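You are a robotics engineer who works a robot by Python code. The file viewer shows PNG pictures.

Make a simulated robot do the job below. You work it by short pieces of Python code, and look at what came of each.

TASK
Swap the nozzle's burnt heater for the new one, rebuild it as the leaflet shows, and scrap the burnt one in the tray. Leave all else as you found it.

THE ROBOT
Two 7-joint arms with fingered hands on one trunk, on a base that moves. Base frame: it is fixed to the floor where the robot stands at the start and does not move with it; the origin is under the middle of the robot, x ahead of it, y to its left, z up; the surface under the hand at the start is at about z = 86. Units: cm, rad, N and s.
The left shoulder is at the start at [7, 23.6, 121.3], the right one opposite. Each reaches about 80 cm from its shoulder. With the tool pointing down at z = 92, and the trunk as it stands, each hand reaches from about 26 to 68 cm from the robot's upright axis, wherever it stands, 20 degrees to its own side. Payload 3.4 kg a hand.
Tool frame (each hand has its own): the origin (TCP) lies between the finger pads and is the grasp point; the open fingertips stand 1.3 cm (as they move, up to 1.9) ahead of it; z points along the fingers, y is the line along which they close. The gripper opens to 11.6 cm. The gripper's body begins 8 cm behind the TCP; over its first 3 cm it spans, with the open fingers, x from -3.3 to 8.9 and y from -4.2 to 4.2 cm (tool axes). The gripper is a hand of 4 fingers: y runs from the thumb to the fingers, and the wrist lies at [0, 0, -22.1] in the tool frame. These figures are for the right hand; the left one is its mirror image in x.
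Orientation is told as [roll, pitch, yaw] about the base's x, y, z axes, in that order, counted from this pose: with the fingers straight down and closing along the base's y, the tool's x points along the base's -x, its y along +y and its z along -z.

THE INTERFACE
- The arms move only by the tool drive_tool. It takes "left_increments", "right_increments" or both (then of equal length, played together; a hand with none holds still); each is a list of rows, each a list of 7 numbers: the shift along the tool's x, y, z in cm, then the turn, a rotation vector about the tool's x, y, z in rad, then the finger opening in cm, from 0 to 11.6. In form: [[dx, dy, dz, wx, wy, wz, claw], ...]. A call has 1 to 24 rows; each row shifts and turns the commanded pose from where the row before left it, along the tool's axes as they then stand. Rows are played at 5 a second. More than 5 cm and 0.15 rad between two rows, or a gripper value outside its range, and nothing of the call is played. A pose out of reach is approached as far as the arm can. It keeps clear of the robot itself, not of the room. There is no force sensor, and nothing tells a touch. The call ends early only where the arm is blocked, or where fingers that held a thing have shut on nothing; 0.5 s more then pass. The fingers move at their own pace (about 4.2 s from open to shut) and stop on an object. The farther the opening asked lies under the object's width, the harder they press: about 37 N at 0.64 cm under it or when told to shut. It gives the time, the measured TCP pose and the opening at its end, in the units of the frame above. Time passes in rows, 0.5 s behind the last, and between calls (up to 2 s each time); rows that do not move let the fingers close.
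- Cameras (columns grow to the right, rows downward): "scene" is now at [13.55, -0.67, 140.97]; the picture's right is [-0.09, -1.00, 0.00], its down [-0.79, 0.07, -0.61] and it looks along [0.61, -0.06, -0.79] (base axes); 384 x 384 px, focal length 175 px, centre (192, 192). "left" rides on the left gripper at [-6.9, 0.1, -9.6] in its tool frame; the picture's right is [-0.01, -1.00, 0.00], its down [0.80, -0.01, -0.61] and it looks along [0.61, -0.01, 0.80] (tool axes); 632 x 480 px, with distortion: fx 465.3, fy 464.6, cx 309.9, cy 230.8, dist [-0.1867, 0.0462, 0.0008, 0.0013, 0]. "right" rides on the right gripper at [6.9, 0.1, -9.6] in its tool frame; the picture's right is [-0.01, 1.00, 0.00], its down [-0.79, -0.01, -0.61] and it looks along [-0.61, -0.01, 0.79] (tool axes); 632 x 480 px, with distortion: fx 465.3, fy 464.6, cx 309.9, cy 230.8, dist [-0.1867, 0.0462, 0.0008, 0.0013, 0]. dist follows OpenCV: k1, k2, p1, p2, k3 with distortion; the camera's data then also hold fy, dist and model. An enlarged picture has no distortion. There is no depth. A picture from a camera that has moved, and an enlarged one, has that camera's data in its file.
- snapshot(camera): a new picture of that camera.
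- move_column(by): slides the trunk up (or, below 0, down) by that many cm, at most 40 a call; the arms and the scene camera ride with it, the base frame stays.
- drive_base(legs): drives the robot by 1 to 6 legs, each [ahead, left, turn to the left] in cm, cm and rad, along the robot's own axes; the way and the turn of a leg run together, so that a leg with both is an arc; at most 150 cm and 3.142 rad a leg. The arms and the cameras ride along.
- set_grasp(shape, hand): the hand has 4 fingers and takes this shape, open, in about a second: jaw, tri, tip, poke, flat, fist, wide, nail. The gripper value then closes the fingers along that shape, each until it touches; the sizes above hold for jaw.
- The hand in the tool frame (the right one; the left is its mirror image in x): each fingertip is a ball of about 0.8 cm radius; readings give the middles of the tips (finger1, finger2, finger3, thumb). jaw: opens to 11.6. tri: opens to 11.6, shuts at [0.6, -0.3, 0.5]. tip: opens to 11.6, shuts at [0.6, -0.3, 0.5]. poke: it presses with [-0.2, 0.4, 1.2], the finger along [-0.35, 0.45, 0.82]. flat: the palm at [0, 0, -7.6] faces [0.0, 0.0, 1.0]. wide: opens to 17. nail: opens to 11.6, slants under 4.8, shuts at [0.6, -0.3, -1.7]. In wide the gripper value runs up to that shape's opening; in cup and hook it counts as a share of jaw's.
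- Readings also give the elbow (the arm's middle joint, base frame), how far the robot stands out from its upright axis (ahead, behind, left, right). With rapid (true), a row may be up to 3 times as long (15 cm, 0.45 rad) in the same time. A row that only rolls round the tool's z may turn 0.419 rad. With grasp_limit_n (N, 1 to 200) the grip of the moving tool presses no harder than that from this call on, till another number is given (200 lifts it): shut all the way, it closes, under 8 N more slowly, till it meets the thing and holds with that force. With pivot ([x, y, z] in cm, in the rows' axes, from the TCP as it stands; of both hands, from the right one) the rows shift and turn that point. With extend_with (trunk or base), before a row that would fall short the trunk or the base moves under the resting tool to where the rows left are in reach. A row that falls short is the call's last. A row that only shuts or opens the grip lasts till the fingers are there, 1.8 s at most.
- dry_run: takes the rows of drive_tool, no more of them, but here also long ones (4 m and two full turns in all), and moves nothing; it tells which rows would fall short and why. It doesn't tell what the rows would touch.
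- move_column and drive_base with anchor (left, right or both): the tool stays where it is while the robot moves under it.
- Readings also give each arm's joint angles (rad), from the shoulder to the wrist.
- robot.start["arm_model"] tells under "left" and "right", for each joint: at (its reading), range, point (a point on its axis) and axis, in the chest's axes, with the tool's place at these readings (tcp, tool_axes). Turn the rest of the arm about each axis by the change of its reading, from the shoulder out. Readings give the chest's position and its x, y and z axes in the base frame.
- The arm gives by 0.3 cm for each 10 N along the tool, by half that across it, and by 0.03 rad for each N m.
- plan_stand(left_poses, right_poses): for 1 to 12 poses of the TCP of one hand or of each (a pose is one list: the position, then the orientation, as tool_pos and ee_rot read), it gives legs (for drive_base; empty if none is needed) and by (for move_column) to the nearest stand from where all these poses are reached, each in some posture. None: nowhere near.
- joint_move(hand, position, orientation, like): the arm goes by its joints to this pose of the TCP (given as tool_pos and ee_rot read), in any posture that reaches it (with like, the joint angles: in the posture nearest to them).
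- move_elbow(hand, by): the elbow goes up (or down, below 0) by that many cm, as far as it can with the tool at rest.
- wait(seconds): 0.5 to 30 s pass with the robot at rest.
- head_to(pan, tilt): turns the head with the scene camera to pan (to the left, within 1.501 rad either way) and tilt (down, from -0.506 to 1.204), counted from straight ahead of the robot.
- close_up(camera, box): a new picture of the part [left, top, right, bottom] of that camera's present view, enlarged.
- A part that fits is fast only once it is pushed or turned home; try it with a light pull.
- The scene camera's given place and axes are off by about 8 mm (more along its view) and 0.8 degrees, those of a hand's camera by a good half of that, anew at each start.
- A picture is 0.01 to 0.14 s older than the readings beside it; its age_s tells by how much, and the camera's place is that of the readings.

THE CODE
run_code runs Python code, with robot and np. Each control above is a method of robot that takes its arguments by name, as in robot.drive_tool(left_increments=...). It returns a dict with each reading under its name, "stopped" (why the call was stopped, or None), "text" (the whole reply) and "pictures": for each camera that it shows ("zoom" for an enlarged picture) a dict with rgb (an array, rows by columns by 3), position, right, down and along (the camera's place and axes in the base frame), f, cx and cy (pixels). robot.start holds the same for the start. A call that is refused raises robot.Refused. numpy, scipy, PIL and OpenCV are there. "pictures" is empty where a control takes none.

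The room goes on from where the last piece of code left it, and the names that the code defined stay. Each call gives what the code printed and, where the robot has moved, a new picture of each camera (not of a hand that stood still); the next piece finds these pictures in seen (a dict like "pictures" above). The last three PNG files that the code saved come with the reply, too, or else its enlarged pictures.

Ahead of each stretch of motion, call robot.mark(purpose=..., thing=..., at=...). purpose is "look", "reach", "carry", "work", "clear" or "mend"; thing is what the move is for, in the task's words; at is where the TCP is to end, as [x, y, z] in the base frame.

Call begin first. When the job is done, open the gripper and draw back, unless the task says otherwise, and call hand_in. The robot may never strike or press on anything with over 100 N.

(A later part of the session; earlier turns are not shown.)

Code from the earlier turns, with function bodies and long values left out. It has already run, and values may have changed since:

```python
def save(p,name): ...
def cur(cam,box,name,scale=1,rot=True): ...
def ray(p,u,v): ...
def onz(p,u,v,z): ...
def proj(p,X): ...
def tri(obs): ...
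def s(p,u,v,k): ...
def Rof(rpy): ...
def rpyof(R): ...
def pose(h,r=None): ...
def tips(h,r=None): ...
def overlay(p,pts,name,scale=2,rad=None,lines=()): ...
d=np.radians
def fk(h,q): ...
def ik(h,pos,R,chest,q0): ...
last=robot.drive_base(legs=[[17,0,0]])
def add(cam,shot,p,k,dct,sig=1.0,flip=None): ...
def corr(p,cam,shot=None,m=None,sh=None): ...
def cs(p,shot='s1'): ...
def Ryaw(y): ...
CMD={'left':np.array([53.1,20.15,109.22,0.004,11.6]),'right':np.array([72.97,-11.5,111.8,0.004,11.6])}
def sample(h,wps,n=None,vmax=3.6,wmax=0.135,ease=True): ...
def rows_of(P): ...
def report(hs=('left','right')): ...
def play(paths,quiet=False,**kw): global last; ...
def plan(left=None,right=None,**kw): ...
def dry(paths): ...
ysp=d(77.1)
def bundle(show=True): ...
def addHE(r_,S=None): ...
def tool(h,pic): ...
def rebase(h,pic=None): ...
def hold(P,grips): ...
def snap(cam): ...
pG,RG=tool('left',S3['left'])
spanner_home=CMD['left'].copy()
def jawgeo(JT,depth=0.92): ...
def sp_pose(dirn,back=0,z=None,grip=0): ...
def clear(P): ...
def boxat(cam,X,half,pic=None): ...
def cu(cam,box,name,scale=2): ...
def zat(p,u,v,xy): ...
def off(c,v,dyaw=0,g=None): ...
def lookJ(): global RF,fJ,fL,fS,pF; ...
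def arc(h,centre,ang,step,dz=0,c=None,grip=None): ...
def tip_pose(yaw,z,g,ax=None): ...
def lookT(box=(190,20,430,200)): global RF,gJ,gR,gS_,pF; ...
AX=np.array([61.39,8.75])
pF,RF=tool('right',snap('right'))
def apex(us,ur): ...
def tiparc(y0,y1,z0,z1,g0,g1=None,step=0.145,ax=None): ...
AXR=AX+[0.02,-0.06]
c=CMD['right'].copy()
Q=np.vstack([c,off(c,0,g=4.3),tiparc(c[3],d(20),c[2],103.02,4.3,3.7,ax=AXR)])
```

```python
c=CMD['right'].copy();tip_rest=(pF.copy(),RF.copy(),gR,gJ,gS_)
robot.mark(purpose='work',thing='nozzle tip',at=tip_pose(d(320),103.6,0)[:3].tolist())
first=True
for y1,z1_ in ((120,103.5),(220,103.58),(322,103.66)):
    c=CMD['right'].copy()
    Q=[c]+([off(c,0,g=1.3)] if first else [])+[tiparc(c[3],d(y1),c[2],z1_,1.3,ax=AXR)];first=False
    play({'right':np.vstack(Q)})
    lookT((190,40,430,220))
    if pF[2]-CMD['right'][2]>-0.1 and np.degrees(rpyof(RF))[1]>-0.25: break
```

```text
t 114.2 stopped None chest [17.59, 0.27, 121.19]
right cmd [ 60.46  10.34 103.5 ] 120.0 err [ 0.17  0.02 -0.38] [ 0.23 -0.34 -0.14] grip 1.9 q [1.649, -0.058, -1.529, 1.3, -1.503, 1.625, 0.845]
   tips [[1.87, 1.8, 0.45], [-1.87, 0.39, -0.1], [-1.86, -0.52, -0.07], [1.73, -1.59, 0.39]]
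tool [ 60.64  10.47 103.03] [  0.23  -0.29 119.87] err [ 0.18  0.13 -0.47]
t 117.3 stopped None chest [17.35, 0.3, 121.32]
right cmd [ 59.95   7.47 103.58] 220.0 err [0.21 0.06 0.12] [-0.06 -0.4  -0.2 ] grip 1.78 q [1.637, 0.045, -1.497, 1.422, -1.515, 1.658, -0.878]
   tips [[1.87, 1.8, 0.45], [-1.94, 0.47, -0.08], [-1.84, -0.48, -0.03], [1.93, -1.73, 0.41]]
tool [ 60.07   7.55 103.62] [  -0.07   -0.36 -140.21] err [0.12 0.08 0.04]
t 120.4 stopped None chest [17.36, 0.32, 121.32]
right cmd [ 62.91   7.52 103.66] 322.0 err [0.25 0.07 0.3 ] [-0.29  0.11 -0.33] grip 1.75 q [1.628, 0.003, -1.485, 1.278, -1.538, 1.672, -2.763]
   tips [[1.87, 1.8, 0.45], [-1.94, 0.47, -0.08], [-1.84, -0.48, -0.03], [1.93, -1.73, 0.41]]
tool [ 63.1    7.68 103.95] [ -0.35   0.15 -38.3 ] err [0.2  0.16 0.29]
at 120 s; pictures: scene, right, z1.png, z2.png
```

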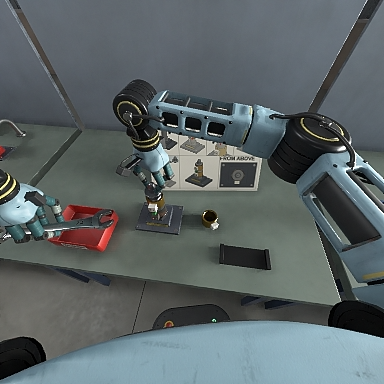

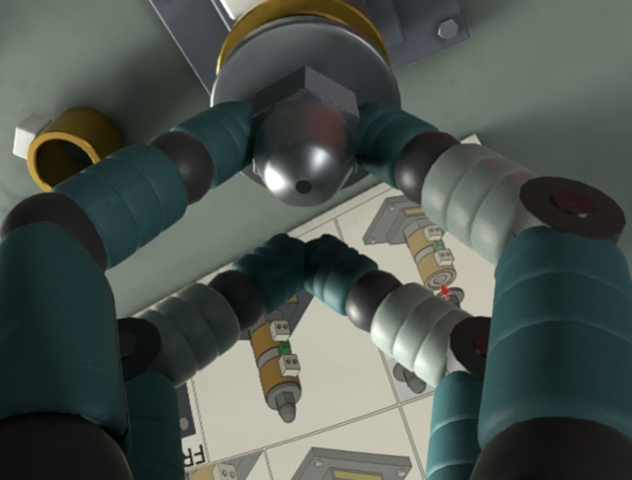

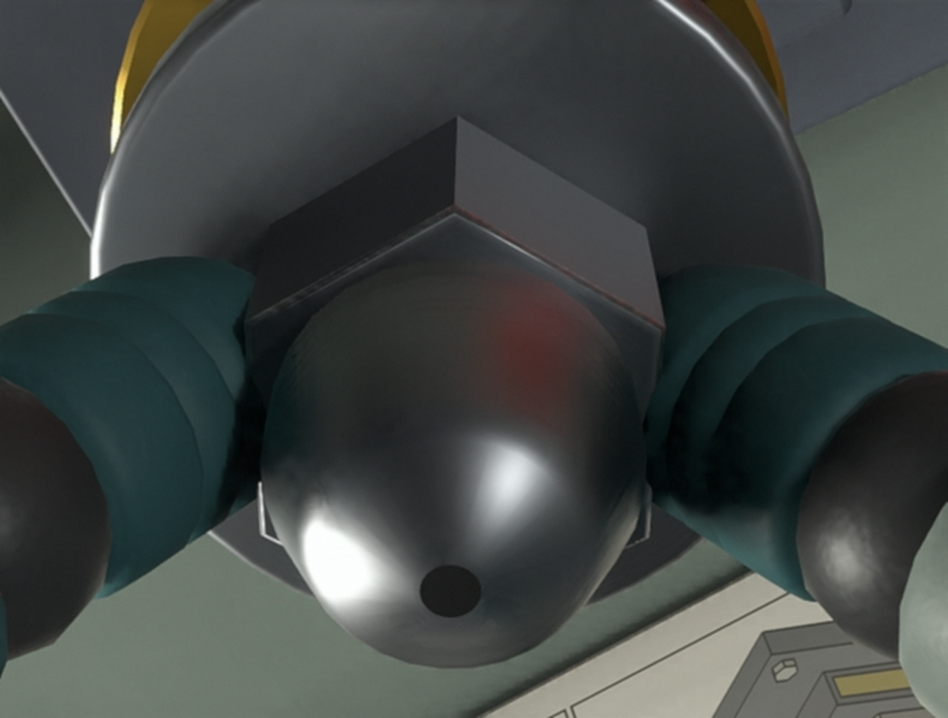

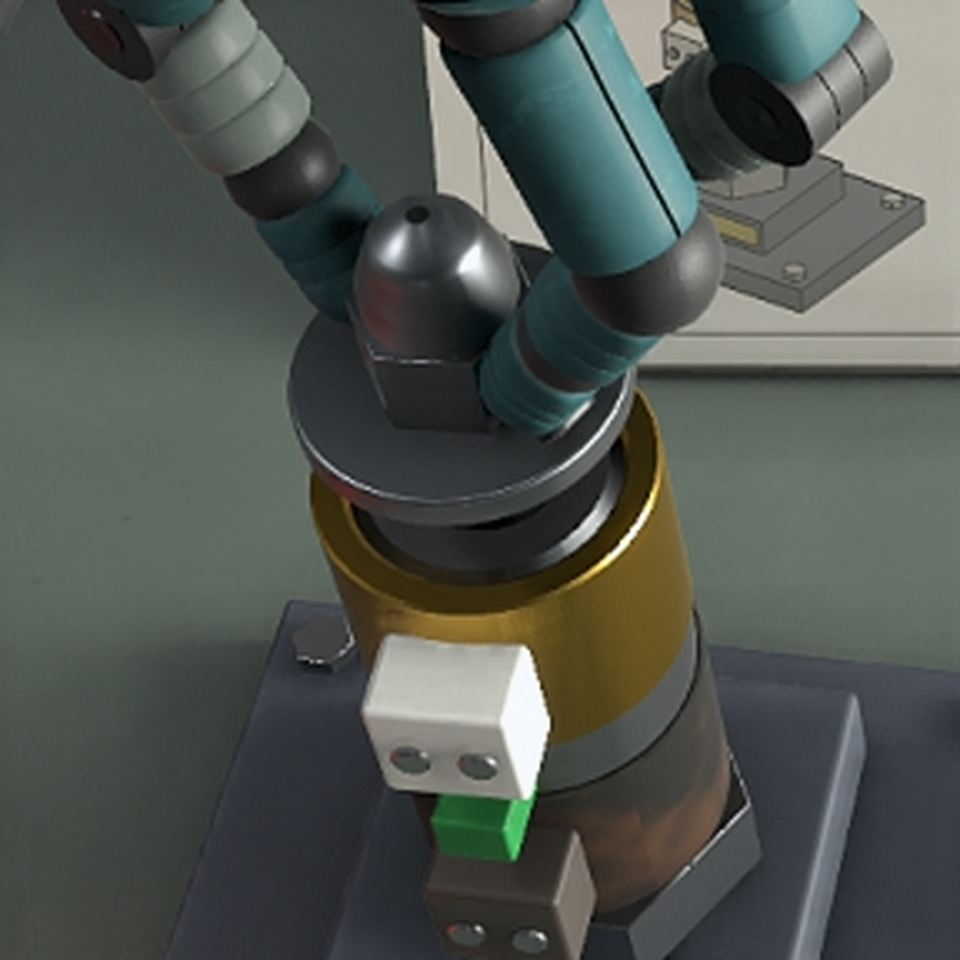

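```python
tip_free=(CMD['right'].copy(),pF.copy(),RF.copy(),gR,gJ,gS_)
c=CMD['right'].copy()
parkR=np.array([63,-31,110,d(280),1.3])
robot.mark(purpose='carry',thing='nozzle tip',at=parkR[:3].tolist())
P=plan(right=[off(c,[0,0,1.5]),off(c,[0,-2,3.6],d(-2)),parkR],vmax=3.2)
play(P)
robot.mark(purpose='carry',thing='spanner',at=spanner_home[:3].tolist())
P=plan(left=[[47.5,12,102,d(81),0],[45.9,-15,94,ysp,0],off(spanner_home,[0,0,1.2])],vmax=3.4)
print(clear(P['left']))
assert clear(P['left']).min()>2
play(P)
hL=snap('left');addHE(last,{'left':hL});pF,RF=tool('left',hL);print(pF-pG,np.degrees(rpyof(RF)))
```

```text
t 124.6 stopped None chest [17.35, 0.13, 121.25]
right cmd [ 63. -31. 110.] 280.0 err [-0.04  0.1   0.11] [-0.23 -0.29 -0.27] grip 1.75 q [1.641, 1.124, -1.316, 1.789, -1.473, 1.876, -2.625]
   tips [[1.81, 1.55, 0.41], [-1.94, 0.47, -0.08], [-1.84, -0.48, -0.03], [1.85, -1.62, 0.29]]
[7.53 7.16 6.32 5.8  6.04 6.91 7.57 6.96 6.77 6.33 6.87 6.17 6.15 7.29 6.6  6.36 6.26 6.49 6.65]
t 129.5 stopped None chest [17.37, -0.3, 121.33]
left cmd [ 45.76 -16.74  89.4 ] 77.1 err [ 0.12 -0.22 -0.1 ] [0.17 0.06 0.25] grip 2.0 q [1.459, -0.302, -1.794, 1.466, -1.66, 1.37, 1.564]
   tips [[-1.94, 1.7, 0.4], [1.9, 1.75, 0.42], [1.91, -1.64, 0.42], [-1.89, -1.66, 0.35]]
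[ 0.05 -0.17  1.13] [ 0.07 -0.01 77.39]
at 129 s; pictures: scene, right, left
```

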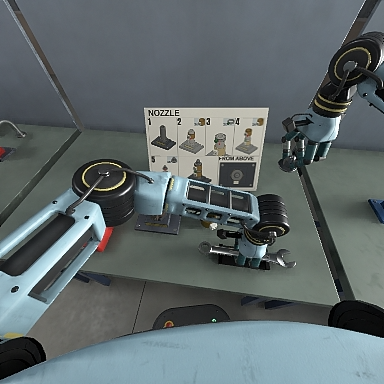

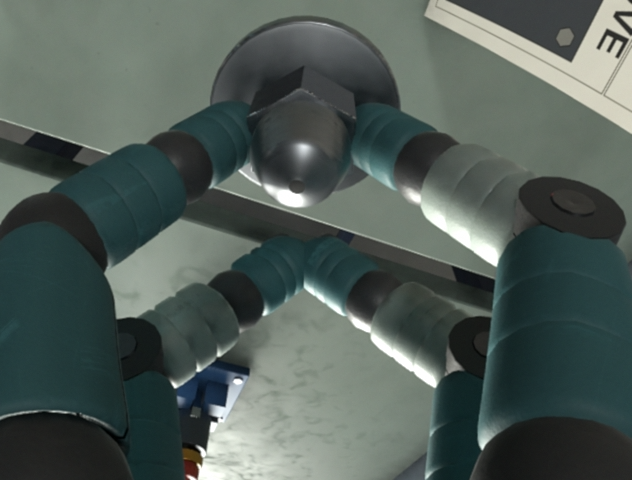

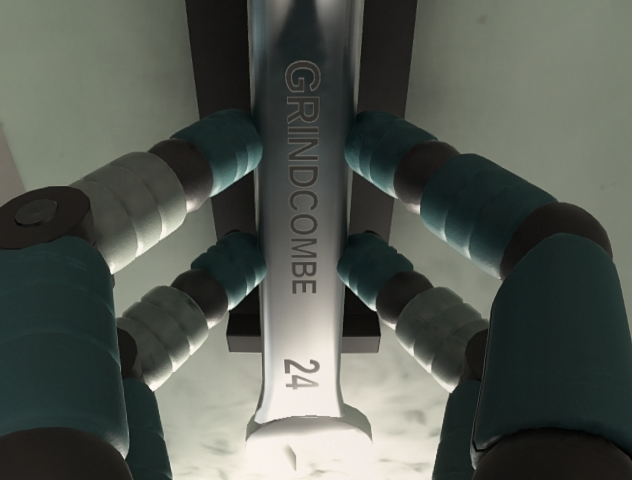

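```python
c=CMD['left'].copy()
P=plan(left=[off(c,[-0.04,0.15,-1.16],d(-0.2))],vmax=0.5)
play(P)
pF,RF=tool('left',snap('left'));print(pF-pG)
spanner_home2=CMD['left'].copy()
robot.mark(purpose='clear',thing='spanner',at=[46,-16,95])
c=CMD['left'].copy()
play({'left':np.vstack([c,off(c,0,g=4.2)])},quiet=True)
YH=d(-12)
robot.mark(purpose='reach',thing='upper heater',at=[*AX,99.5])
P=plan(left=[[46.2,-15.5,95,d(73),4.8],[54,-3,104,d(35),6],[*AX,104.5,YH,6.0]])
play(P)
def lookL(box=(170,20,450,232),sbox=(128,178,188,238)):
    global hL,hJ,hS,pF,RF
    hL=snap('left');addHE(last,{'left':hL});pF,RF=tool('left',hL);print('tool',pF,np.degrees(rpyof(RF)),'err',pF-CMD['left'][:3])
    hJ=cu('left',box,'z1.png',1.5)
    hS=cu('scene',sbox,'z2.png',2.5)
lookL()
```

```text
t 130.4 stopped None chest [17.38, -0.3, 121.33]
left cmd [ 45.72 -16.59  88.24] 76.9 err [ 0.07 -0.01 -0.01] [ 0.17  0.   -0.01] grip 2.0 q [1.442, -0.298, -1.819, 1.463, -1.674, 1.353, 1.555]
   tips [[-1.94, 1.7, 0.4], [1.9, 1.75, 0.42], [1.91, -1.64, 0.42], [-1.89, -1.66, 0.35]]
[ 0.18  0.15 -0.04]
t 135.6 stopped None chest [17.33, -0.03, 121.39]
left cmd [ 61.39   8.75 104.5 ] -12.0 err [0.   0.08 0.06] [-0.17  0.34 -0.03] grip 5.88 q [1.635, 0.579, -1.477, 1.803, -1.484, 1.684, -0.553]
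   tips [[-1.84, 3.78, 0.35], [1.92, 3.85, 0.51], [1.87, -3.83, 0.43], [-1.87, -3.79, 0.37]]
tool [ 61.45   8.85 104.62] [ -0.16   0.4  -12.  ] err [0.06 0.1  0.12]
at 136 s; pictures: scene, left, z1.png, z2.png
```

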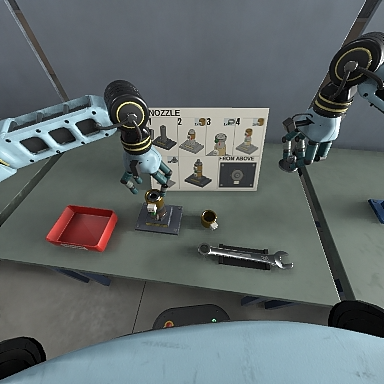

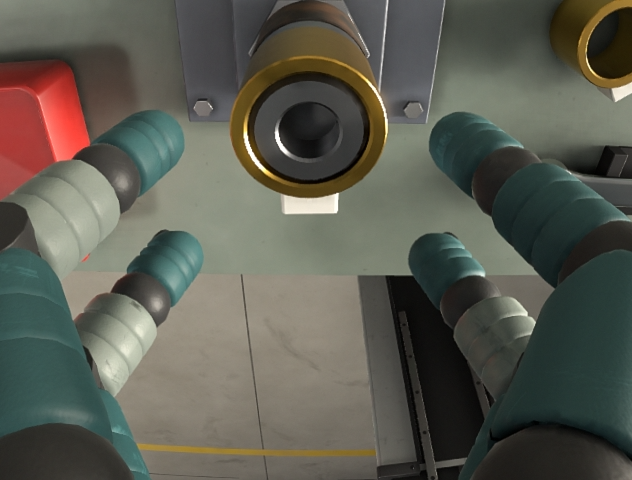

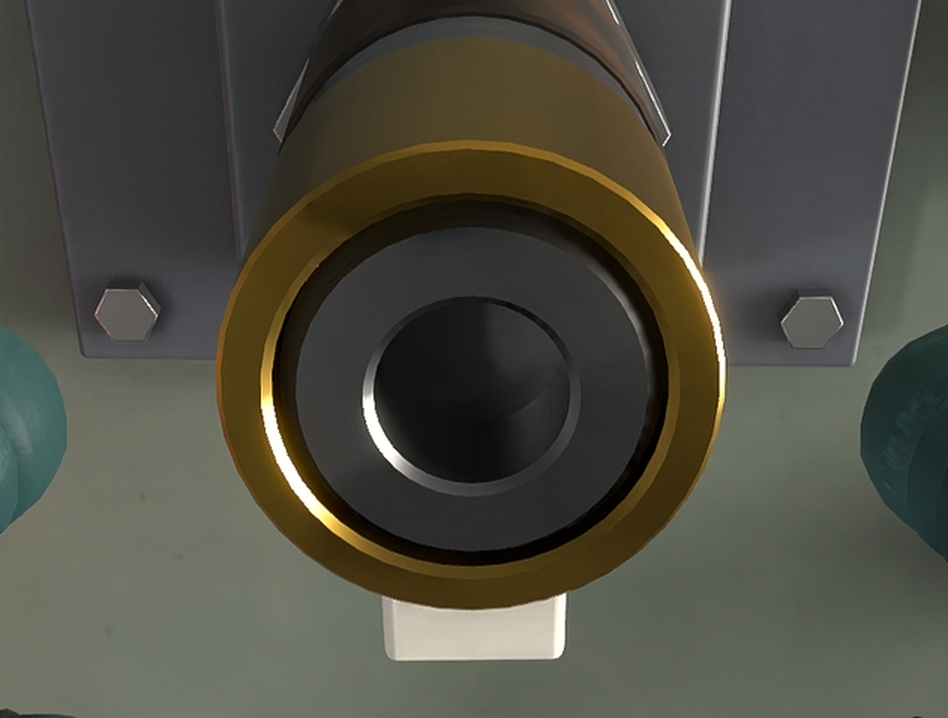

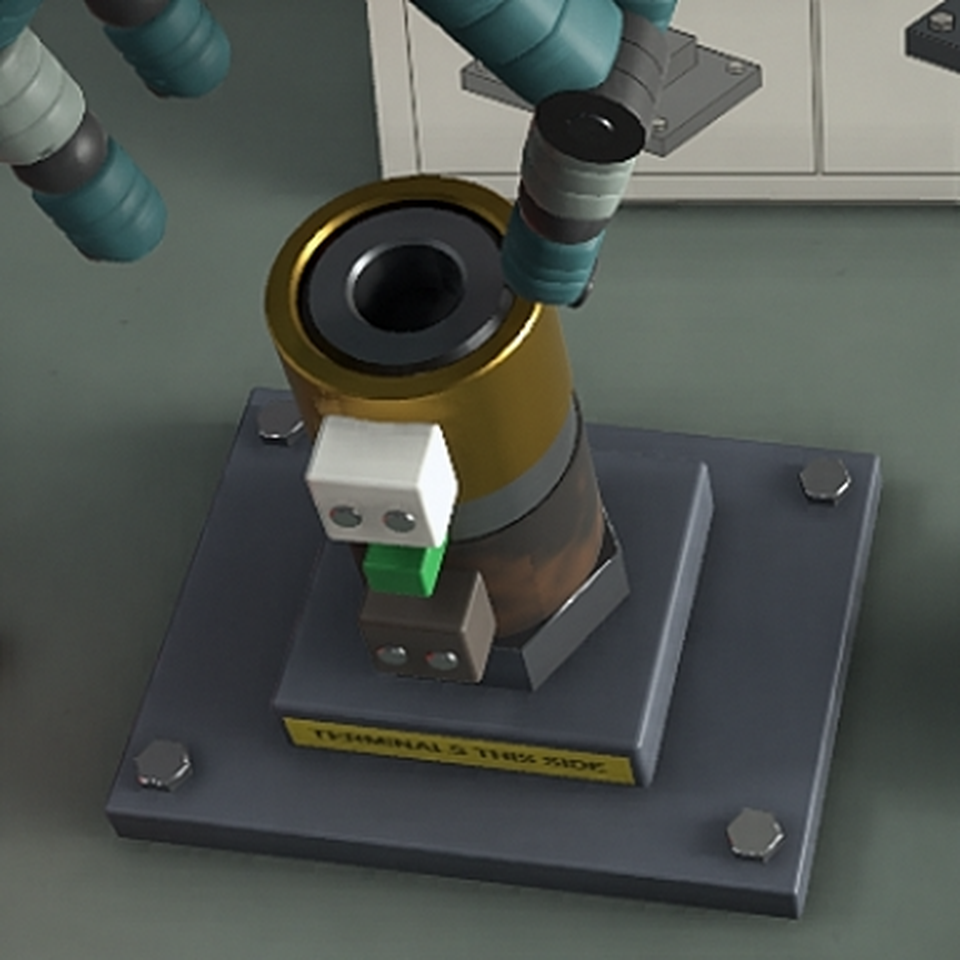

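```python
add('left','l6',hJ,1.5,dict(bFL=(125,314),bFR=(812,322),bore=(471,400)),1.2)
add('scene','s6',hS,2.5,dict(bFL=(163,761),bFR=(754,831),bBR=(824,478),bore=(406,282),usL=(346,516),usR=(400,521),lsL=(393,655),lsR=(443,659)),0.8)
bundle(['bore','gapex','gtL','gtR','bFL','bFR','usL','usR','lsL','hc','nsL','nsR','k1'])
def circ(c,r,n=72): 
    t=np.linspace(0,2*np.pi,n+1);return np.array(c)+r*np.stack([np.cos(t),np.sin(t),0*t],1)
def model(): return [circ([*AX,100.25],r_) for r_ in (1.05,1.7,2.48)]+[circ([*AX,z],2.48) for z in (96.25,95.05,91.05)]
overlay(corr(hJ,'left','l6'),[],'z1.png',1.5,lines=model())
overlay(corr(hS,'scene','s6'),[],'z2.png',2.5,lines=model())
```

```text
scene [-0.77  0.01 -1.43] [-0.36  0.05 -0.11] +- [0.13 0.12 0.09] [0.12 0.12 0.06]
left [ 0.07 -0.09  0.14] [-0.34  0.22 -0.05] +- [0.07 0.09 0.08] [0.2  0.16 0.14]
right [0.02 0.08 0.21] [-0.41  0.13 -0.13] +- [0.07 0.08 0.09] [0.14 0.13 0.08]
bFL [58.56 15.88 87.77] [0.05 0.05 0.09]
bFR [55.87  3.39 87.77] [0.05 0.04 0.09]
bore [ 61.54   8.78 100.13] [0.05 0.05 0.08]
gapex [ 61.37   8.72 104.17] [0.1  0.05 0.16]
gtL [ 61.69  10.07 102.35] [0.09 0.05 0.13]
gtR [ 61.14   7.4  102.35] [0.09 0.05 0.13]
hc [58.77 -8.36 89.94] [0.09 0.05 0.16]
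k1 [ 51.53 -13.88  85.79] [0.1  0.08 0.18]
lsL [57.76 10.08 93.  ] [0.06 0.05 0.11]
nsL [55.1  -9.55 87.9 ] [0.07 0.05 0.13]
nsR [ 55.54 -10.49  87.9 ] [0.07 0.05 0.13]
usL [57.75 10.04 98.22] [0.11 0.05 0.15]
usR [57.54  9.05 98.22] [0.11 0.05 0.15]
  resid r1 lC [-2.54 -0.07]
cost 34.489327357397
at 136 s; pictures: z1.png, z2.png
```

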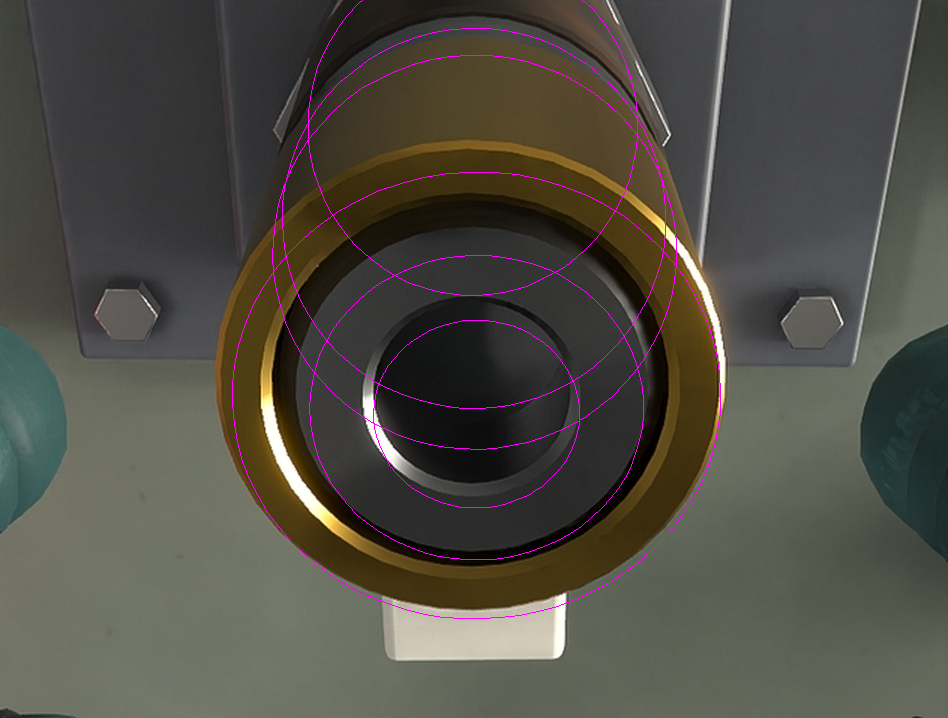

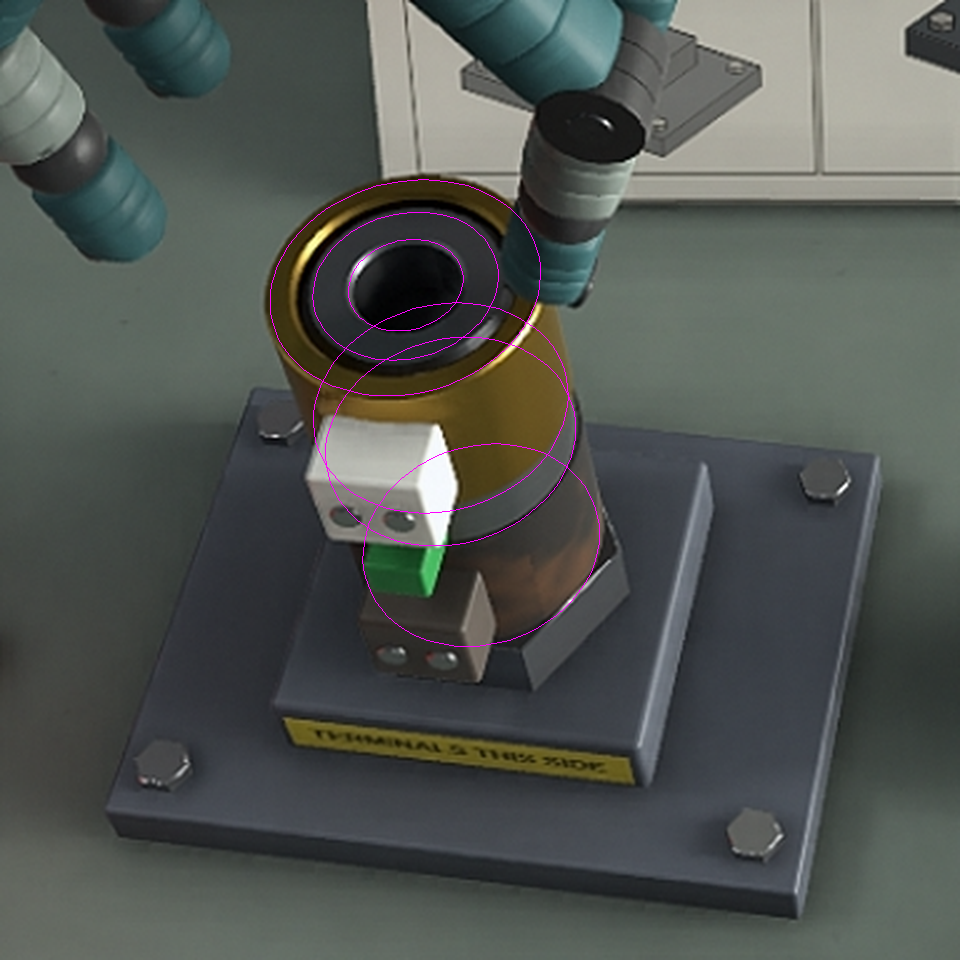

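```python
AXL=np.array([61.52,8.77])
rebase('left',hL)
P=plan(left=[[*AXL,99.4,YH,5.4]],vmax=1.8)
play(hold(P,[3.2]))
lookL((150,60,470,300));up_grip=(pF.copy(),RF.copy(),hJ,hS)
```

```text
t 138.3 stopped None chest [17.35, -0.0, 121.39]
left cmd [61.52  8.77 99.4 ] -12.0 err [-0.14 -0.03  0.05] [-0.17  0.34  0.08] grip 3.61 q [1.55, 0.583, -1.539, 1.819, -1.58, 1.595, -0.55]
   tips [[-1.85, 2.36, 0.39], [1.91, 2.35, 0.36], [1.99, -2.35, 0.41], [-1.91, -2.43, 0.26]]
tool [61.39  8.64 99.41] [ -0.12   0.4  -11.91] err [-0.13 -0.13  0.01]
at 138 s; pictures: scene, left, z1.png, z2.png
```

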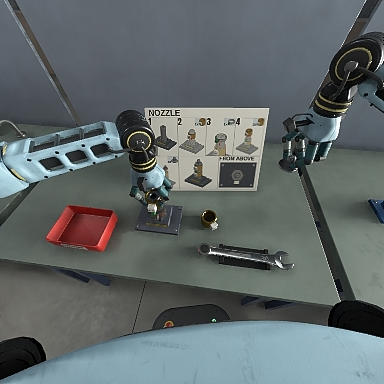

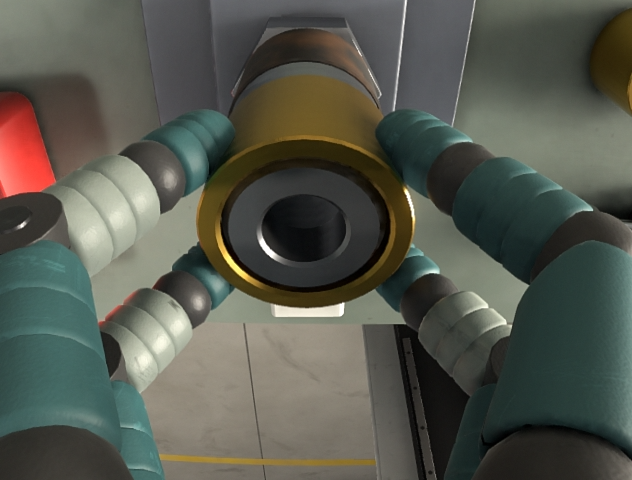

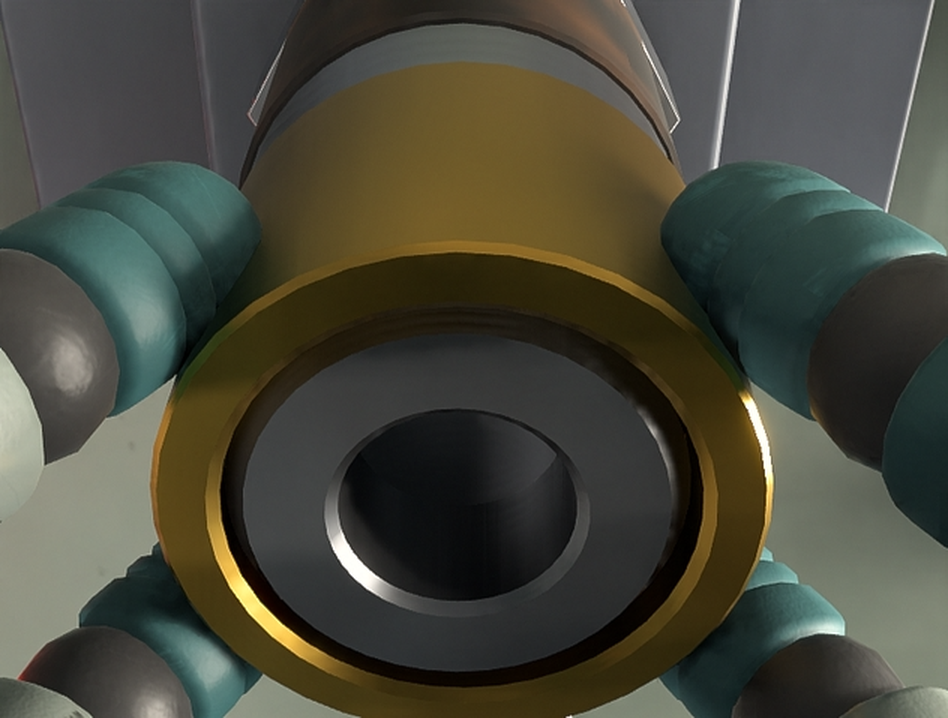

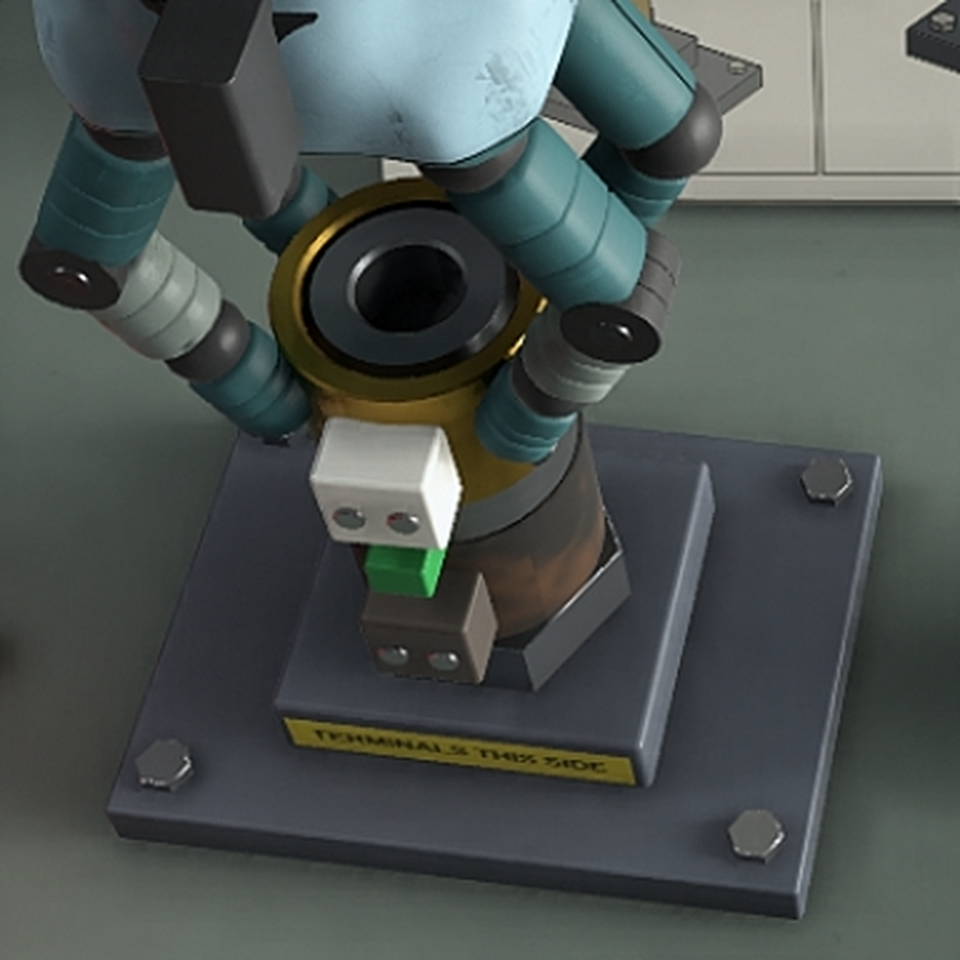

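```python
SPOT=np.array([49.3,4.2])
robot.mark(purpose='carry',thing='upper heater',at=[*SPOT,89.1])
def chain(h,*legs):
    """legs: (waypoints, vmax); joined without stops in between"""
    c0=CMD[h].copy();out=[c0[None]]
    for i,(w,v) in enumerate(legs):
        Q=sample(h,w,vmax=v,ease=(v>2));out.append(Q[1:]);CMD[h]=Q[-1].copy()
    CMD[h]=c0;return {h:np.vstack(out)}
g=3.2
P=chain('left',([[*AXL,103.9,YH,g]],0.9),([[*(AXL+[-1.5,-0.5]),104.9,YH,g],[52,5,102.5,YH,g],[*SPOT,96,YH,g],[*SPOT,89.7,YH,g]],3))
print(P['left'][:,:3])
play(P)
lookL((150,60,470,300),boxat('scene',[*SPOT,88],30))
```

```text
[[ 61.52   8.77  99.4 ]
 [ 61.52   8.77 100.15]
 [ 61.52   8.77 100.9 ]
 [ 61.52   8.77 101.65]
 [ 61.52   8.77 102.4 ]
 [ 61.52   8.77 103.15]
 [ 61.52   8.77 103.9 ]
 [ 61.01   8.61 104.36]
 [ 59.4    8.04 104.88]
 [ 56.38   6.8  104.37]
 [ 53.34   5.5  103.3 ]
 [ 51.33   4.79 101.77]
 [ 49.8    4.34  98.71]
 [ 49.3    4.2   95.38]
 [ 49.3    4.2   92.35]
 [ 49.3    4.2   90.37]
 [ 49.3    4.2   89.7 ]]
t 142.1 stopped None chest [17.35, -0.12, 121.25]
left cmd [49.3  4.2 89.7] -12.0 err [-0.22 -0.24 -0.2 ] [ 0.    0.29 -0.03] grip 3.51 q [1.403, 0.49, -1.747, 2.133, -1.831, 1.438, -0.112]
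   tips [[-1.85, 2.36, 0.39], [1.91, 2.35, 0.36], [1.99, -2.35, 0.41], [-1.91, -2.43, 0.26]]
tool [48.9   3.86 89.51] [  0.01   0.21 -11.93] err [-0.4  -0.34 -0.19]
at 142 s; pictures: scene, left, z1.png, z2.png
```

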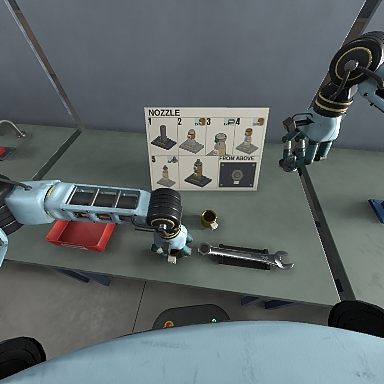

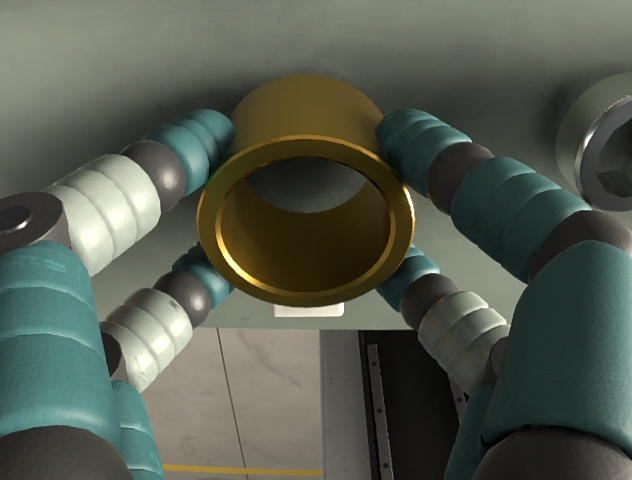

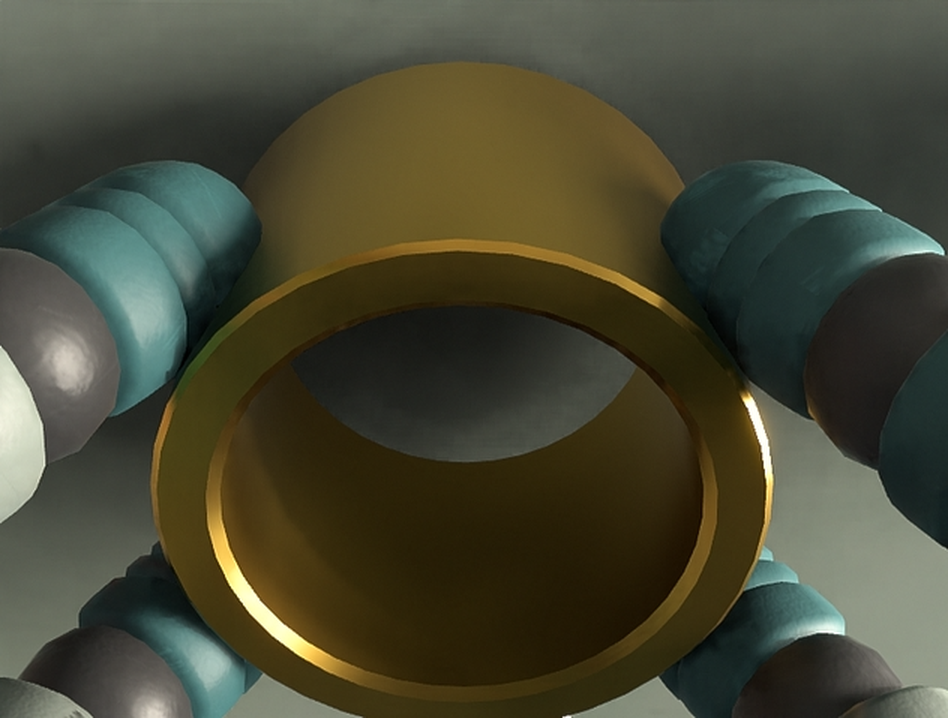

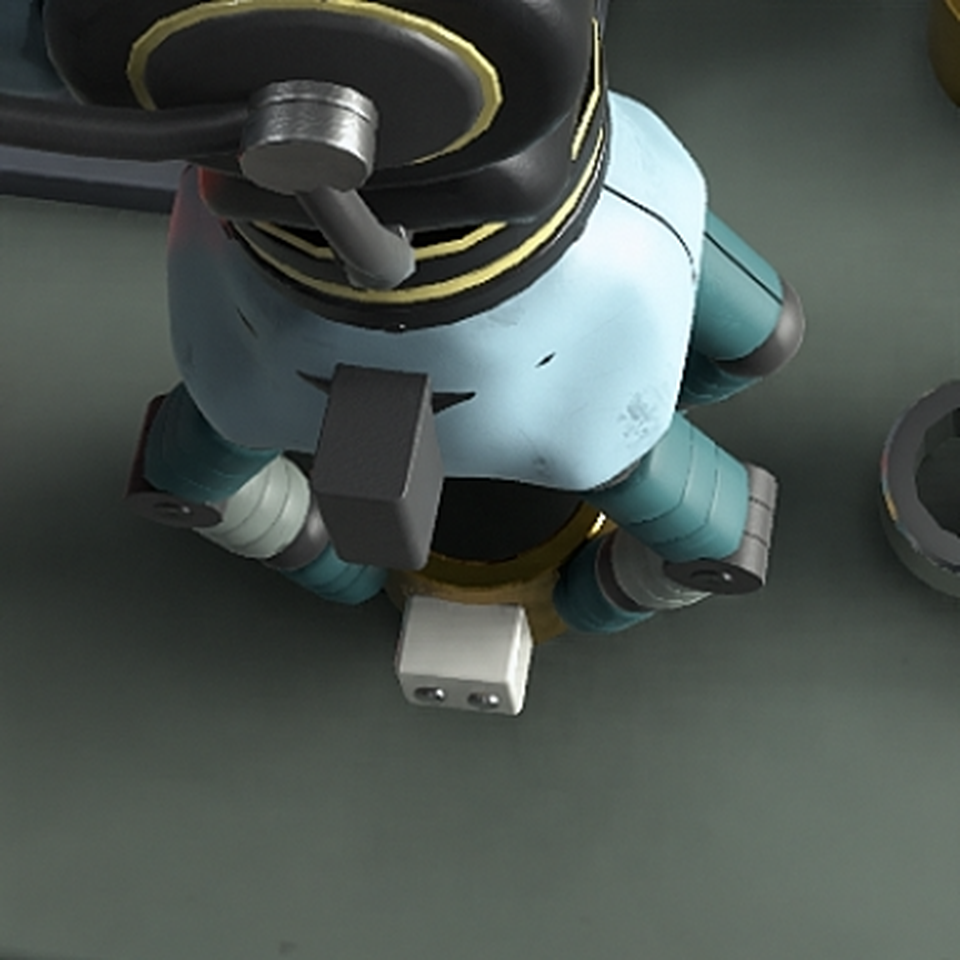

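```python
c=CMD['left'].copy()
play(plan(left=[off(c,[0,0,-0.52])],vmax=0.3))
pF,RF=tool('left',snap('left'));print(pF,pF-CMD['left'][:3]);spot_tool=pF.copy();spot_cmd=CMD['left'].copy()
c=CMD['left'].copy()
robot.mark(purpose='clear',thing='upper heater',at=[*SPOT,96])
play({'left':np.vstack([c,off(c,0,g=5.6)])},quiet=True)
z9=cu('left',(150,60,470,300),'z3.png',1.5)
g=5.6
robot.mark(purpose='reach',thing='sensor ring',at=[*AXL,96.2])
P=chain('left',([[*SPOT,95,YH,g],[52,5,101.5,YH,g],[58,7.5,103.6,YH,g],[*AXL,102.6,YH,g],[*AXL,96.2,YH,5.4]],3))
print(P['left'][:,:3])
play(P)
lookL((150,60,470,300))
```

```text
t 143.2 stopped None chest [17.35, -0.12, 121.25]
left cmd [49.3   4.2  89.18] -12.0 err [-0.11 -0.13 -0.26] [0.   0.23 0.08] grip 3.51 q [1.396, 0.494, -1.756, 2.126, -1.845, 1.428, -0.119]
   tips [[-1.85, 2.36, 0.39], [1.91, 2.35, 0.36], [1.99, -2.35, 0.41], [-1.91, -2.43, 0.26]]
[49.17  3.9  88.99] [-0.13 -0.3  -0.19]
[[ 49.3    4.2   89.18]
 [ 49.3    4.2   89.83]
 [ 49.3    4.2   91.76]
 [ 49.3    4.2   94.72]
 [ 49.9    4.37  97.99]
 [ 51.43   4.82 100.89]
 [ 53.49   5.58 102.44]
 [ 56.51   6.89 103.45]
 [ 59.78   8.16 103.38]
 [ 61.52   8.77 102.17]
 [ 61.52   8.77  99.52]
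 [ 61.52   8.77  97.1 ]
 [ 61.52   8.77  96.2 ]]
t 147.2 stopped None chest [17.37, -0.11, 121.27]
left cmd [61.52  8.77 96.2 ] -12.0 err [-0.33 -0.16 -0.06] [ 0.    0.29 -0.03] grip 5.43 q [1.503, 0.581, -1.581, 1.819, -1.635, 1.539, -0.545]
   tips [[-1.87, 3.4, 0.4], [1.9, 3.5, 0.46], [1.93, -3.5, 0.55], [-1.9, -3.51, 0.52]]
tool [61.31  8.52 96.23] [ -0.     0.29 -11.99] err [-0.21 -0.25  0.03]
at 147 s; pictures: scene, left, z3.png, z1.png, z2.png
```

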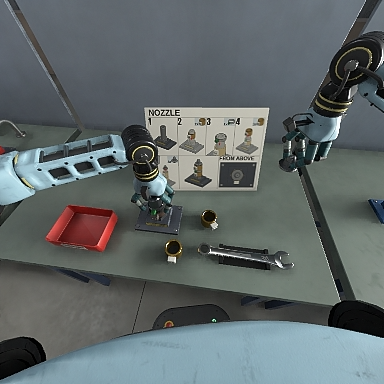

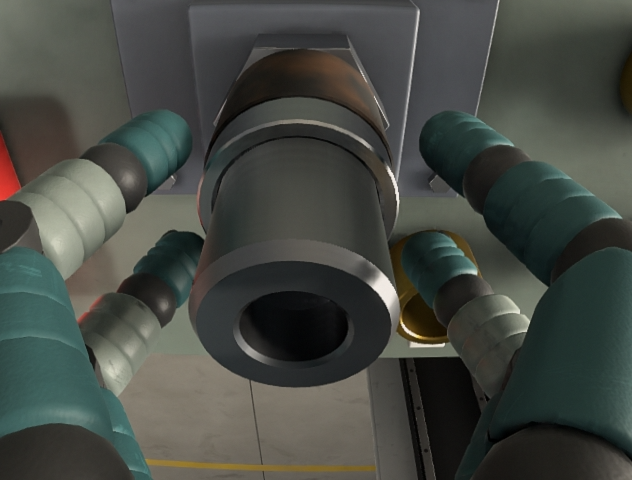

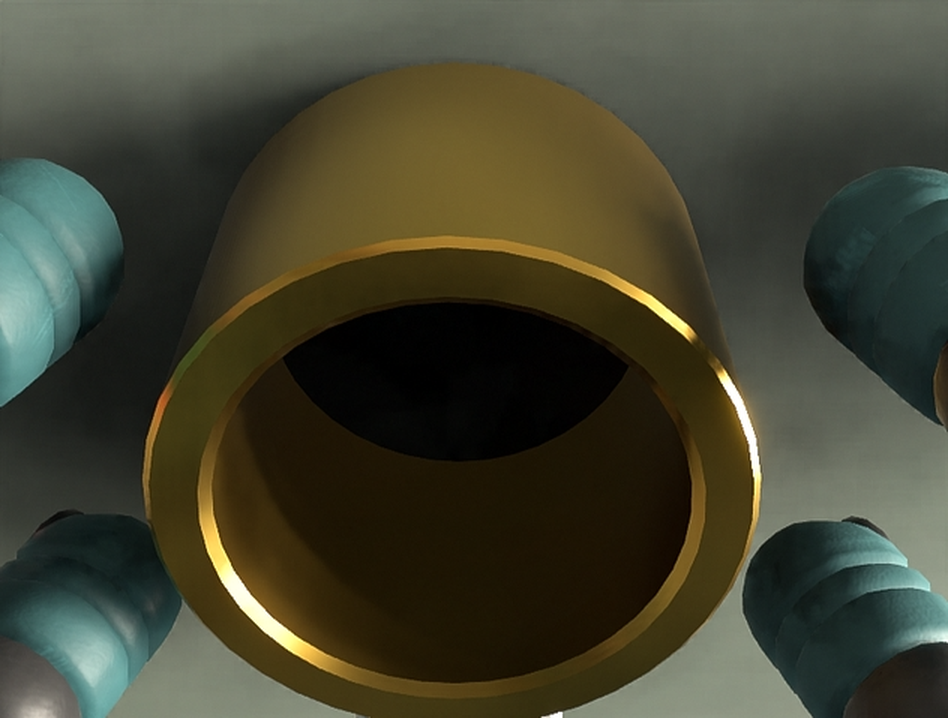

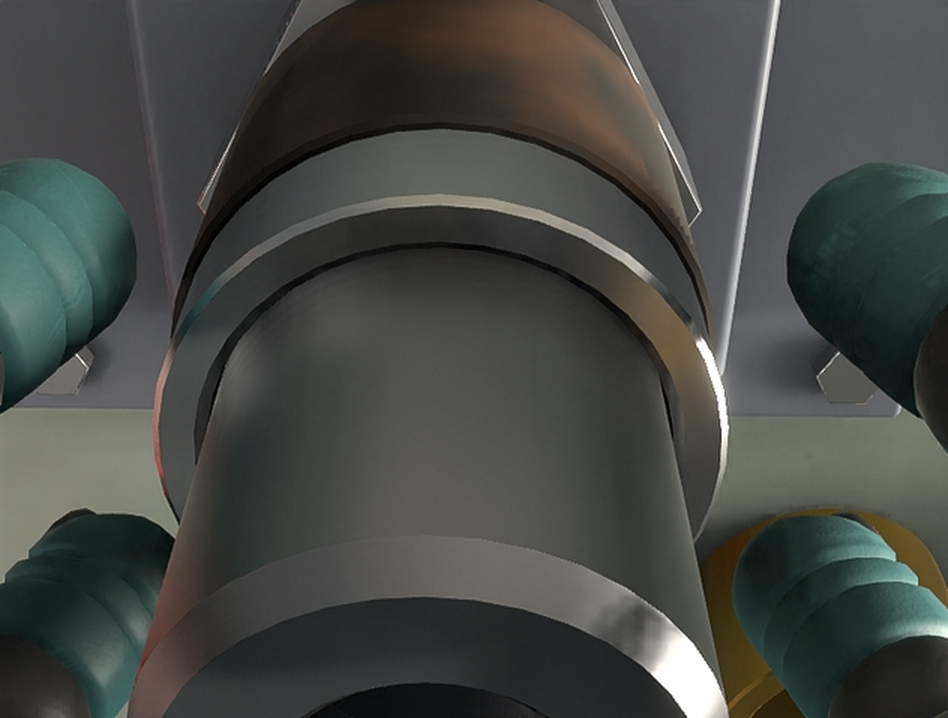

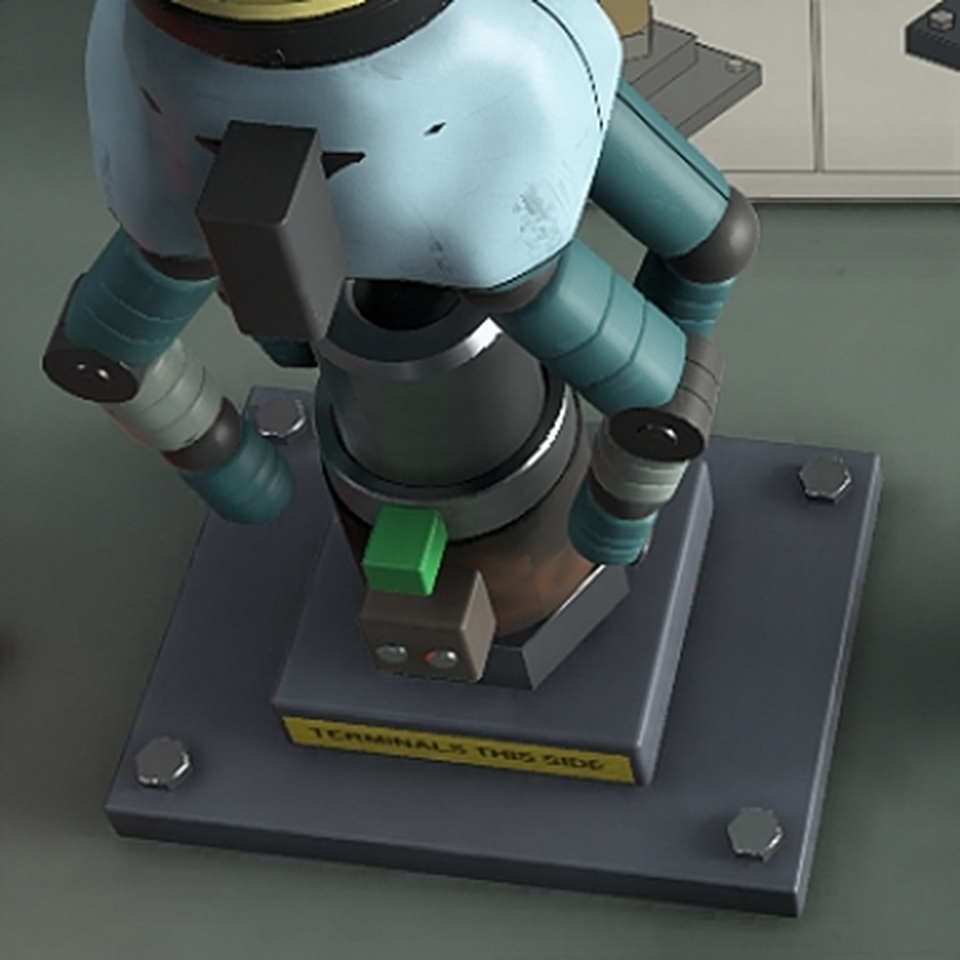

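```python
rebase('left',hL)
AXG=np.array([61.47,8.73])
w=np.array([*AXG,96.15,YH,4.8])
play({'left':np.vstack([CMD['left'],w,off(w,0,g=3.1)])})
lookL((150,60,470,300));ring_grip=(pF.copy(),RF.copy(),hJ,hS,hL)
```

```text
t 148.7 stopped None chest [17.37, -0.1, 121.26]
left cmd [61.47  8.73 96.15] -12.0 err [-0.02  0.2  -0.19] [0.   0.29 0.08] grip 3.4 q [1.501, 0.586, -1.581, 1.815, -1.639, 1.538, -0.553]
   tips [[-1.85, 2.26, 0.39], [1.97, 2.07, 0.3], [1.92, -2.22, 0.41], [-2.05, -2.28, 0.27]]
tool [61.39  8.79 96.06] [  0.03   0.23 -11.9 ] err [-0.08  0.06 -0.09]
at 149 s; pictures: scene, left, z1.png, z2.png
```

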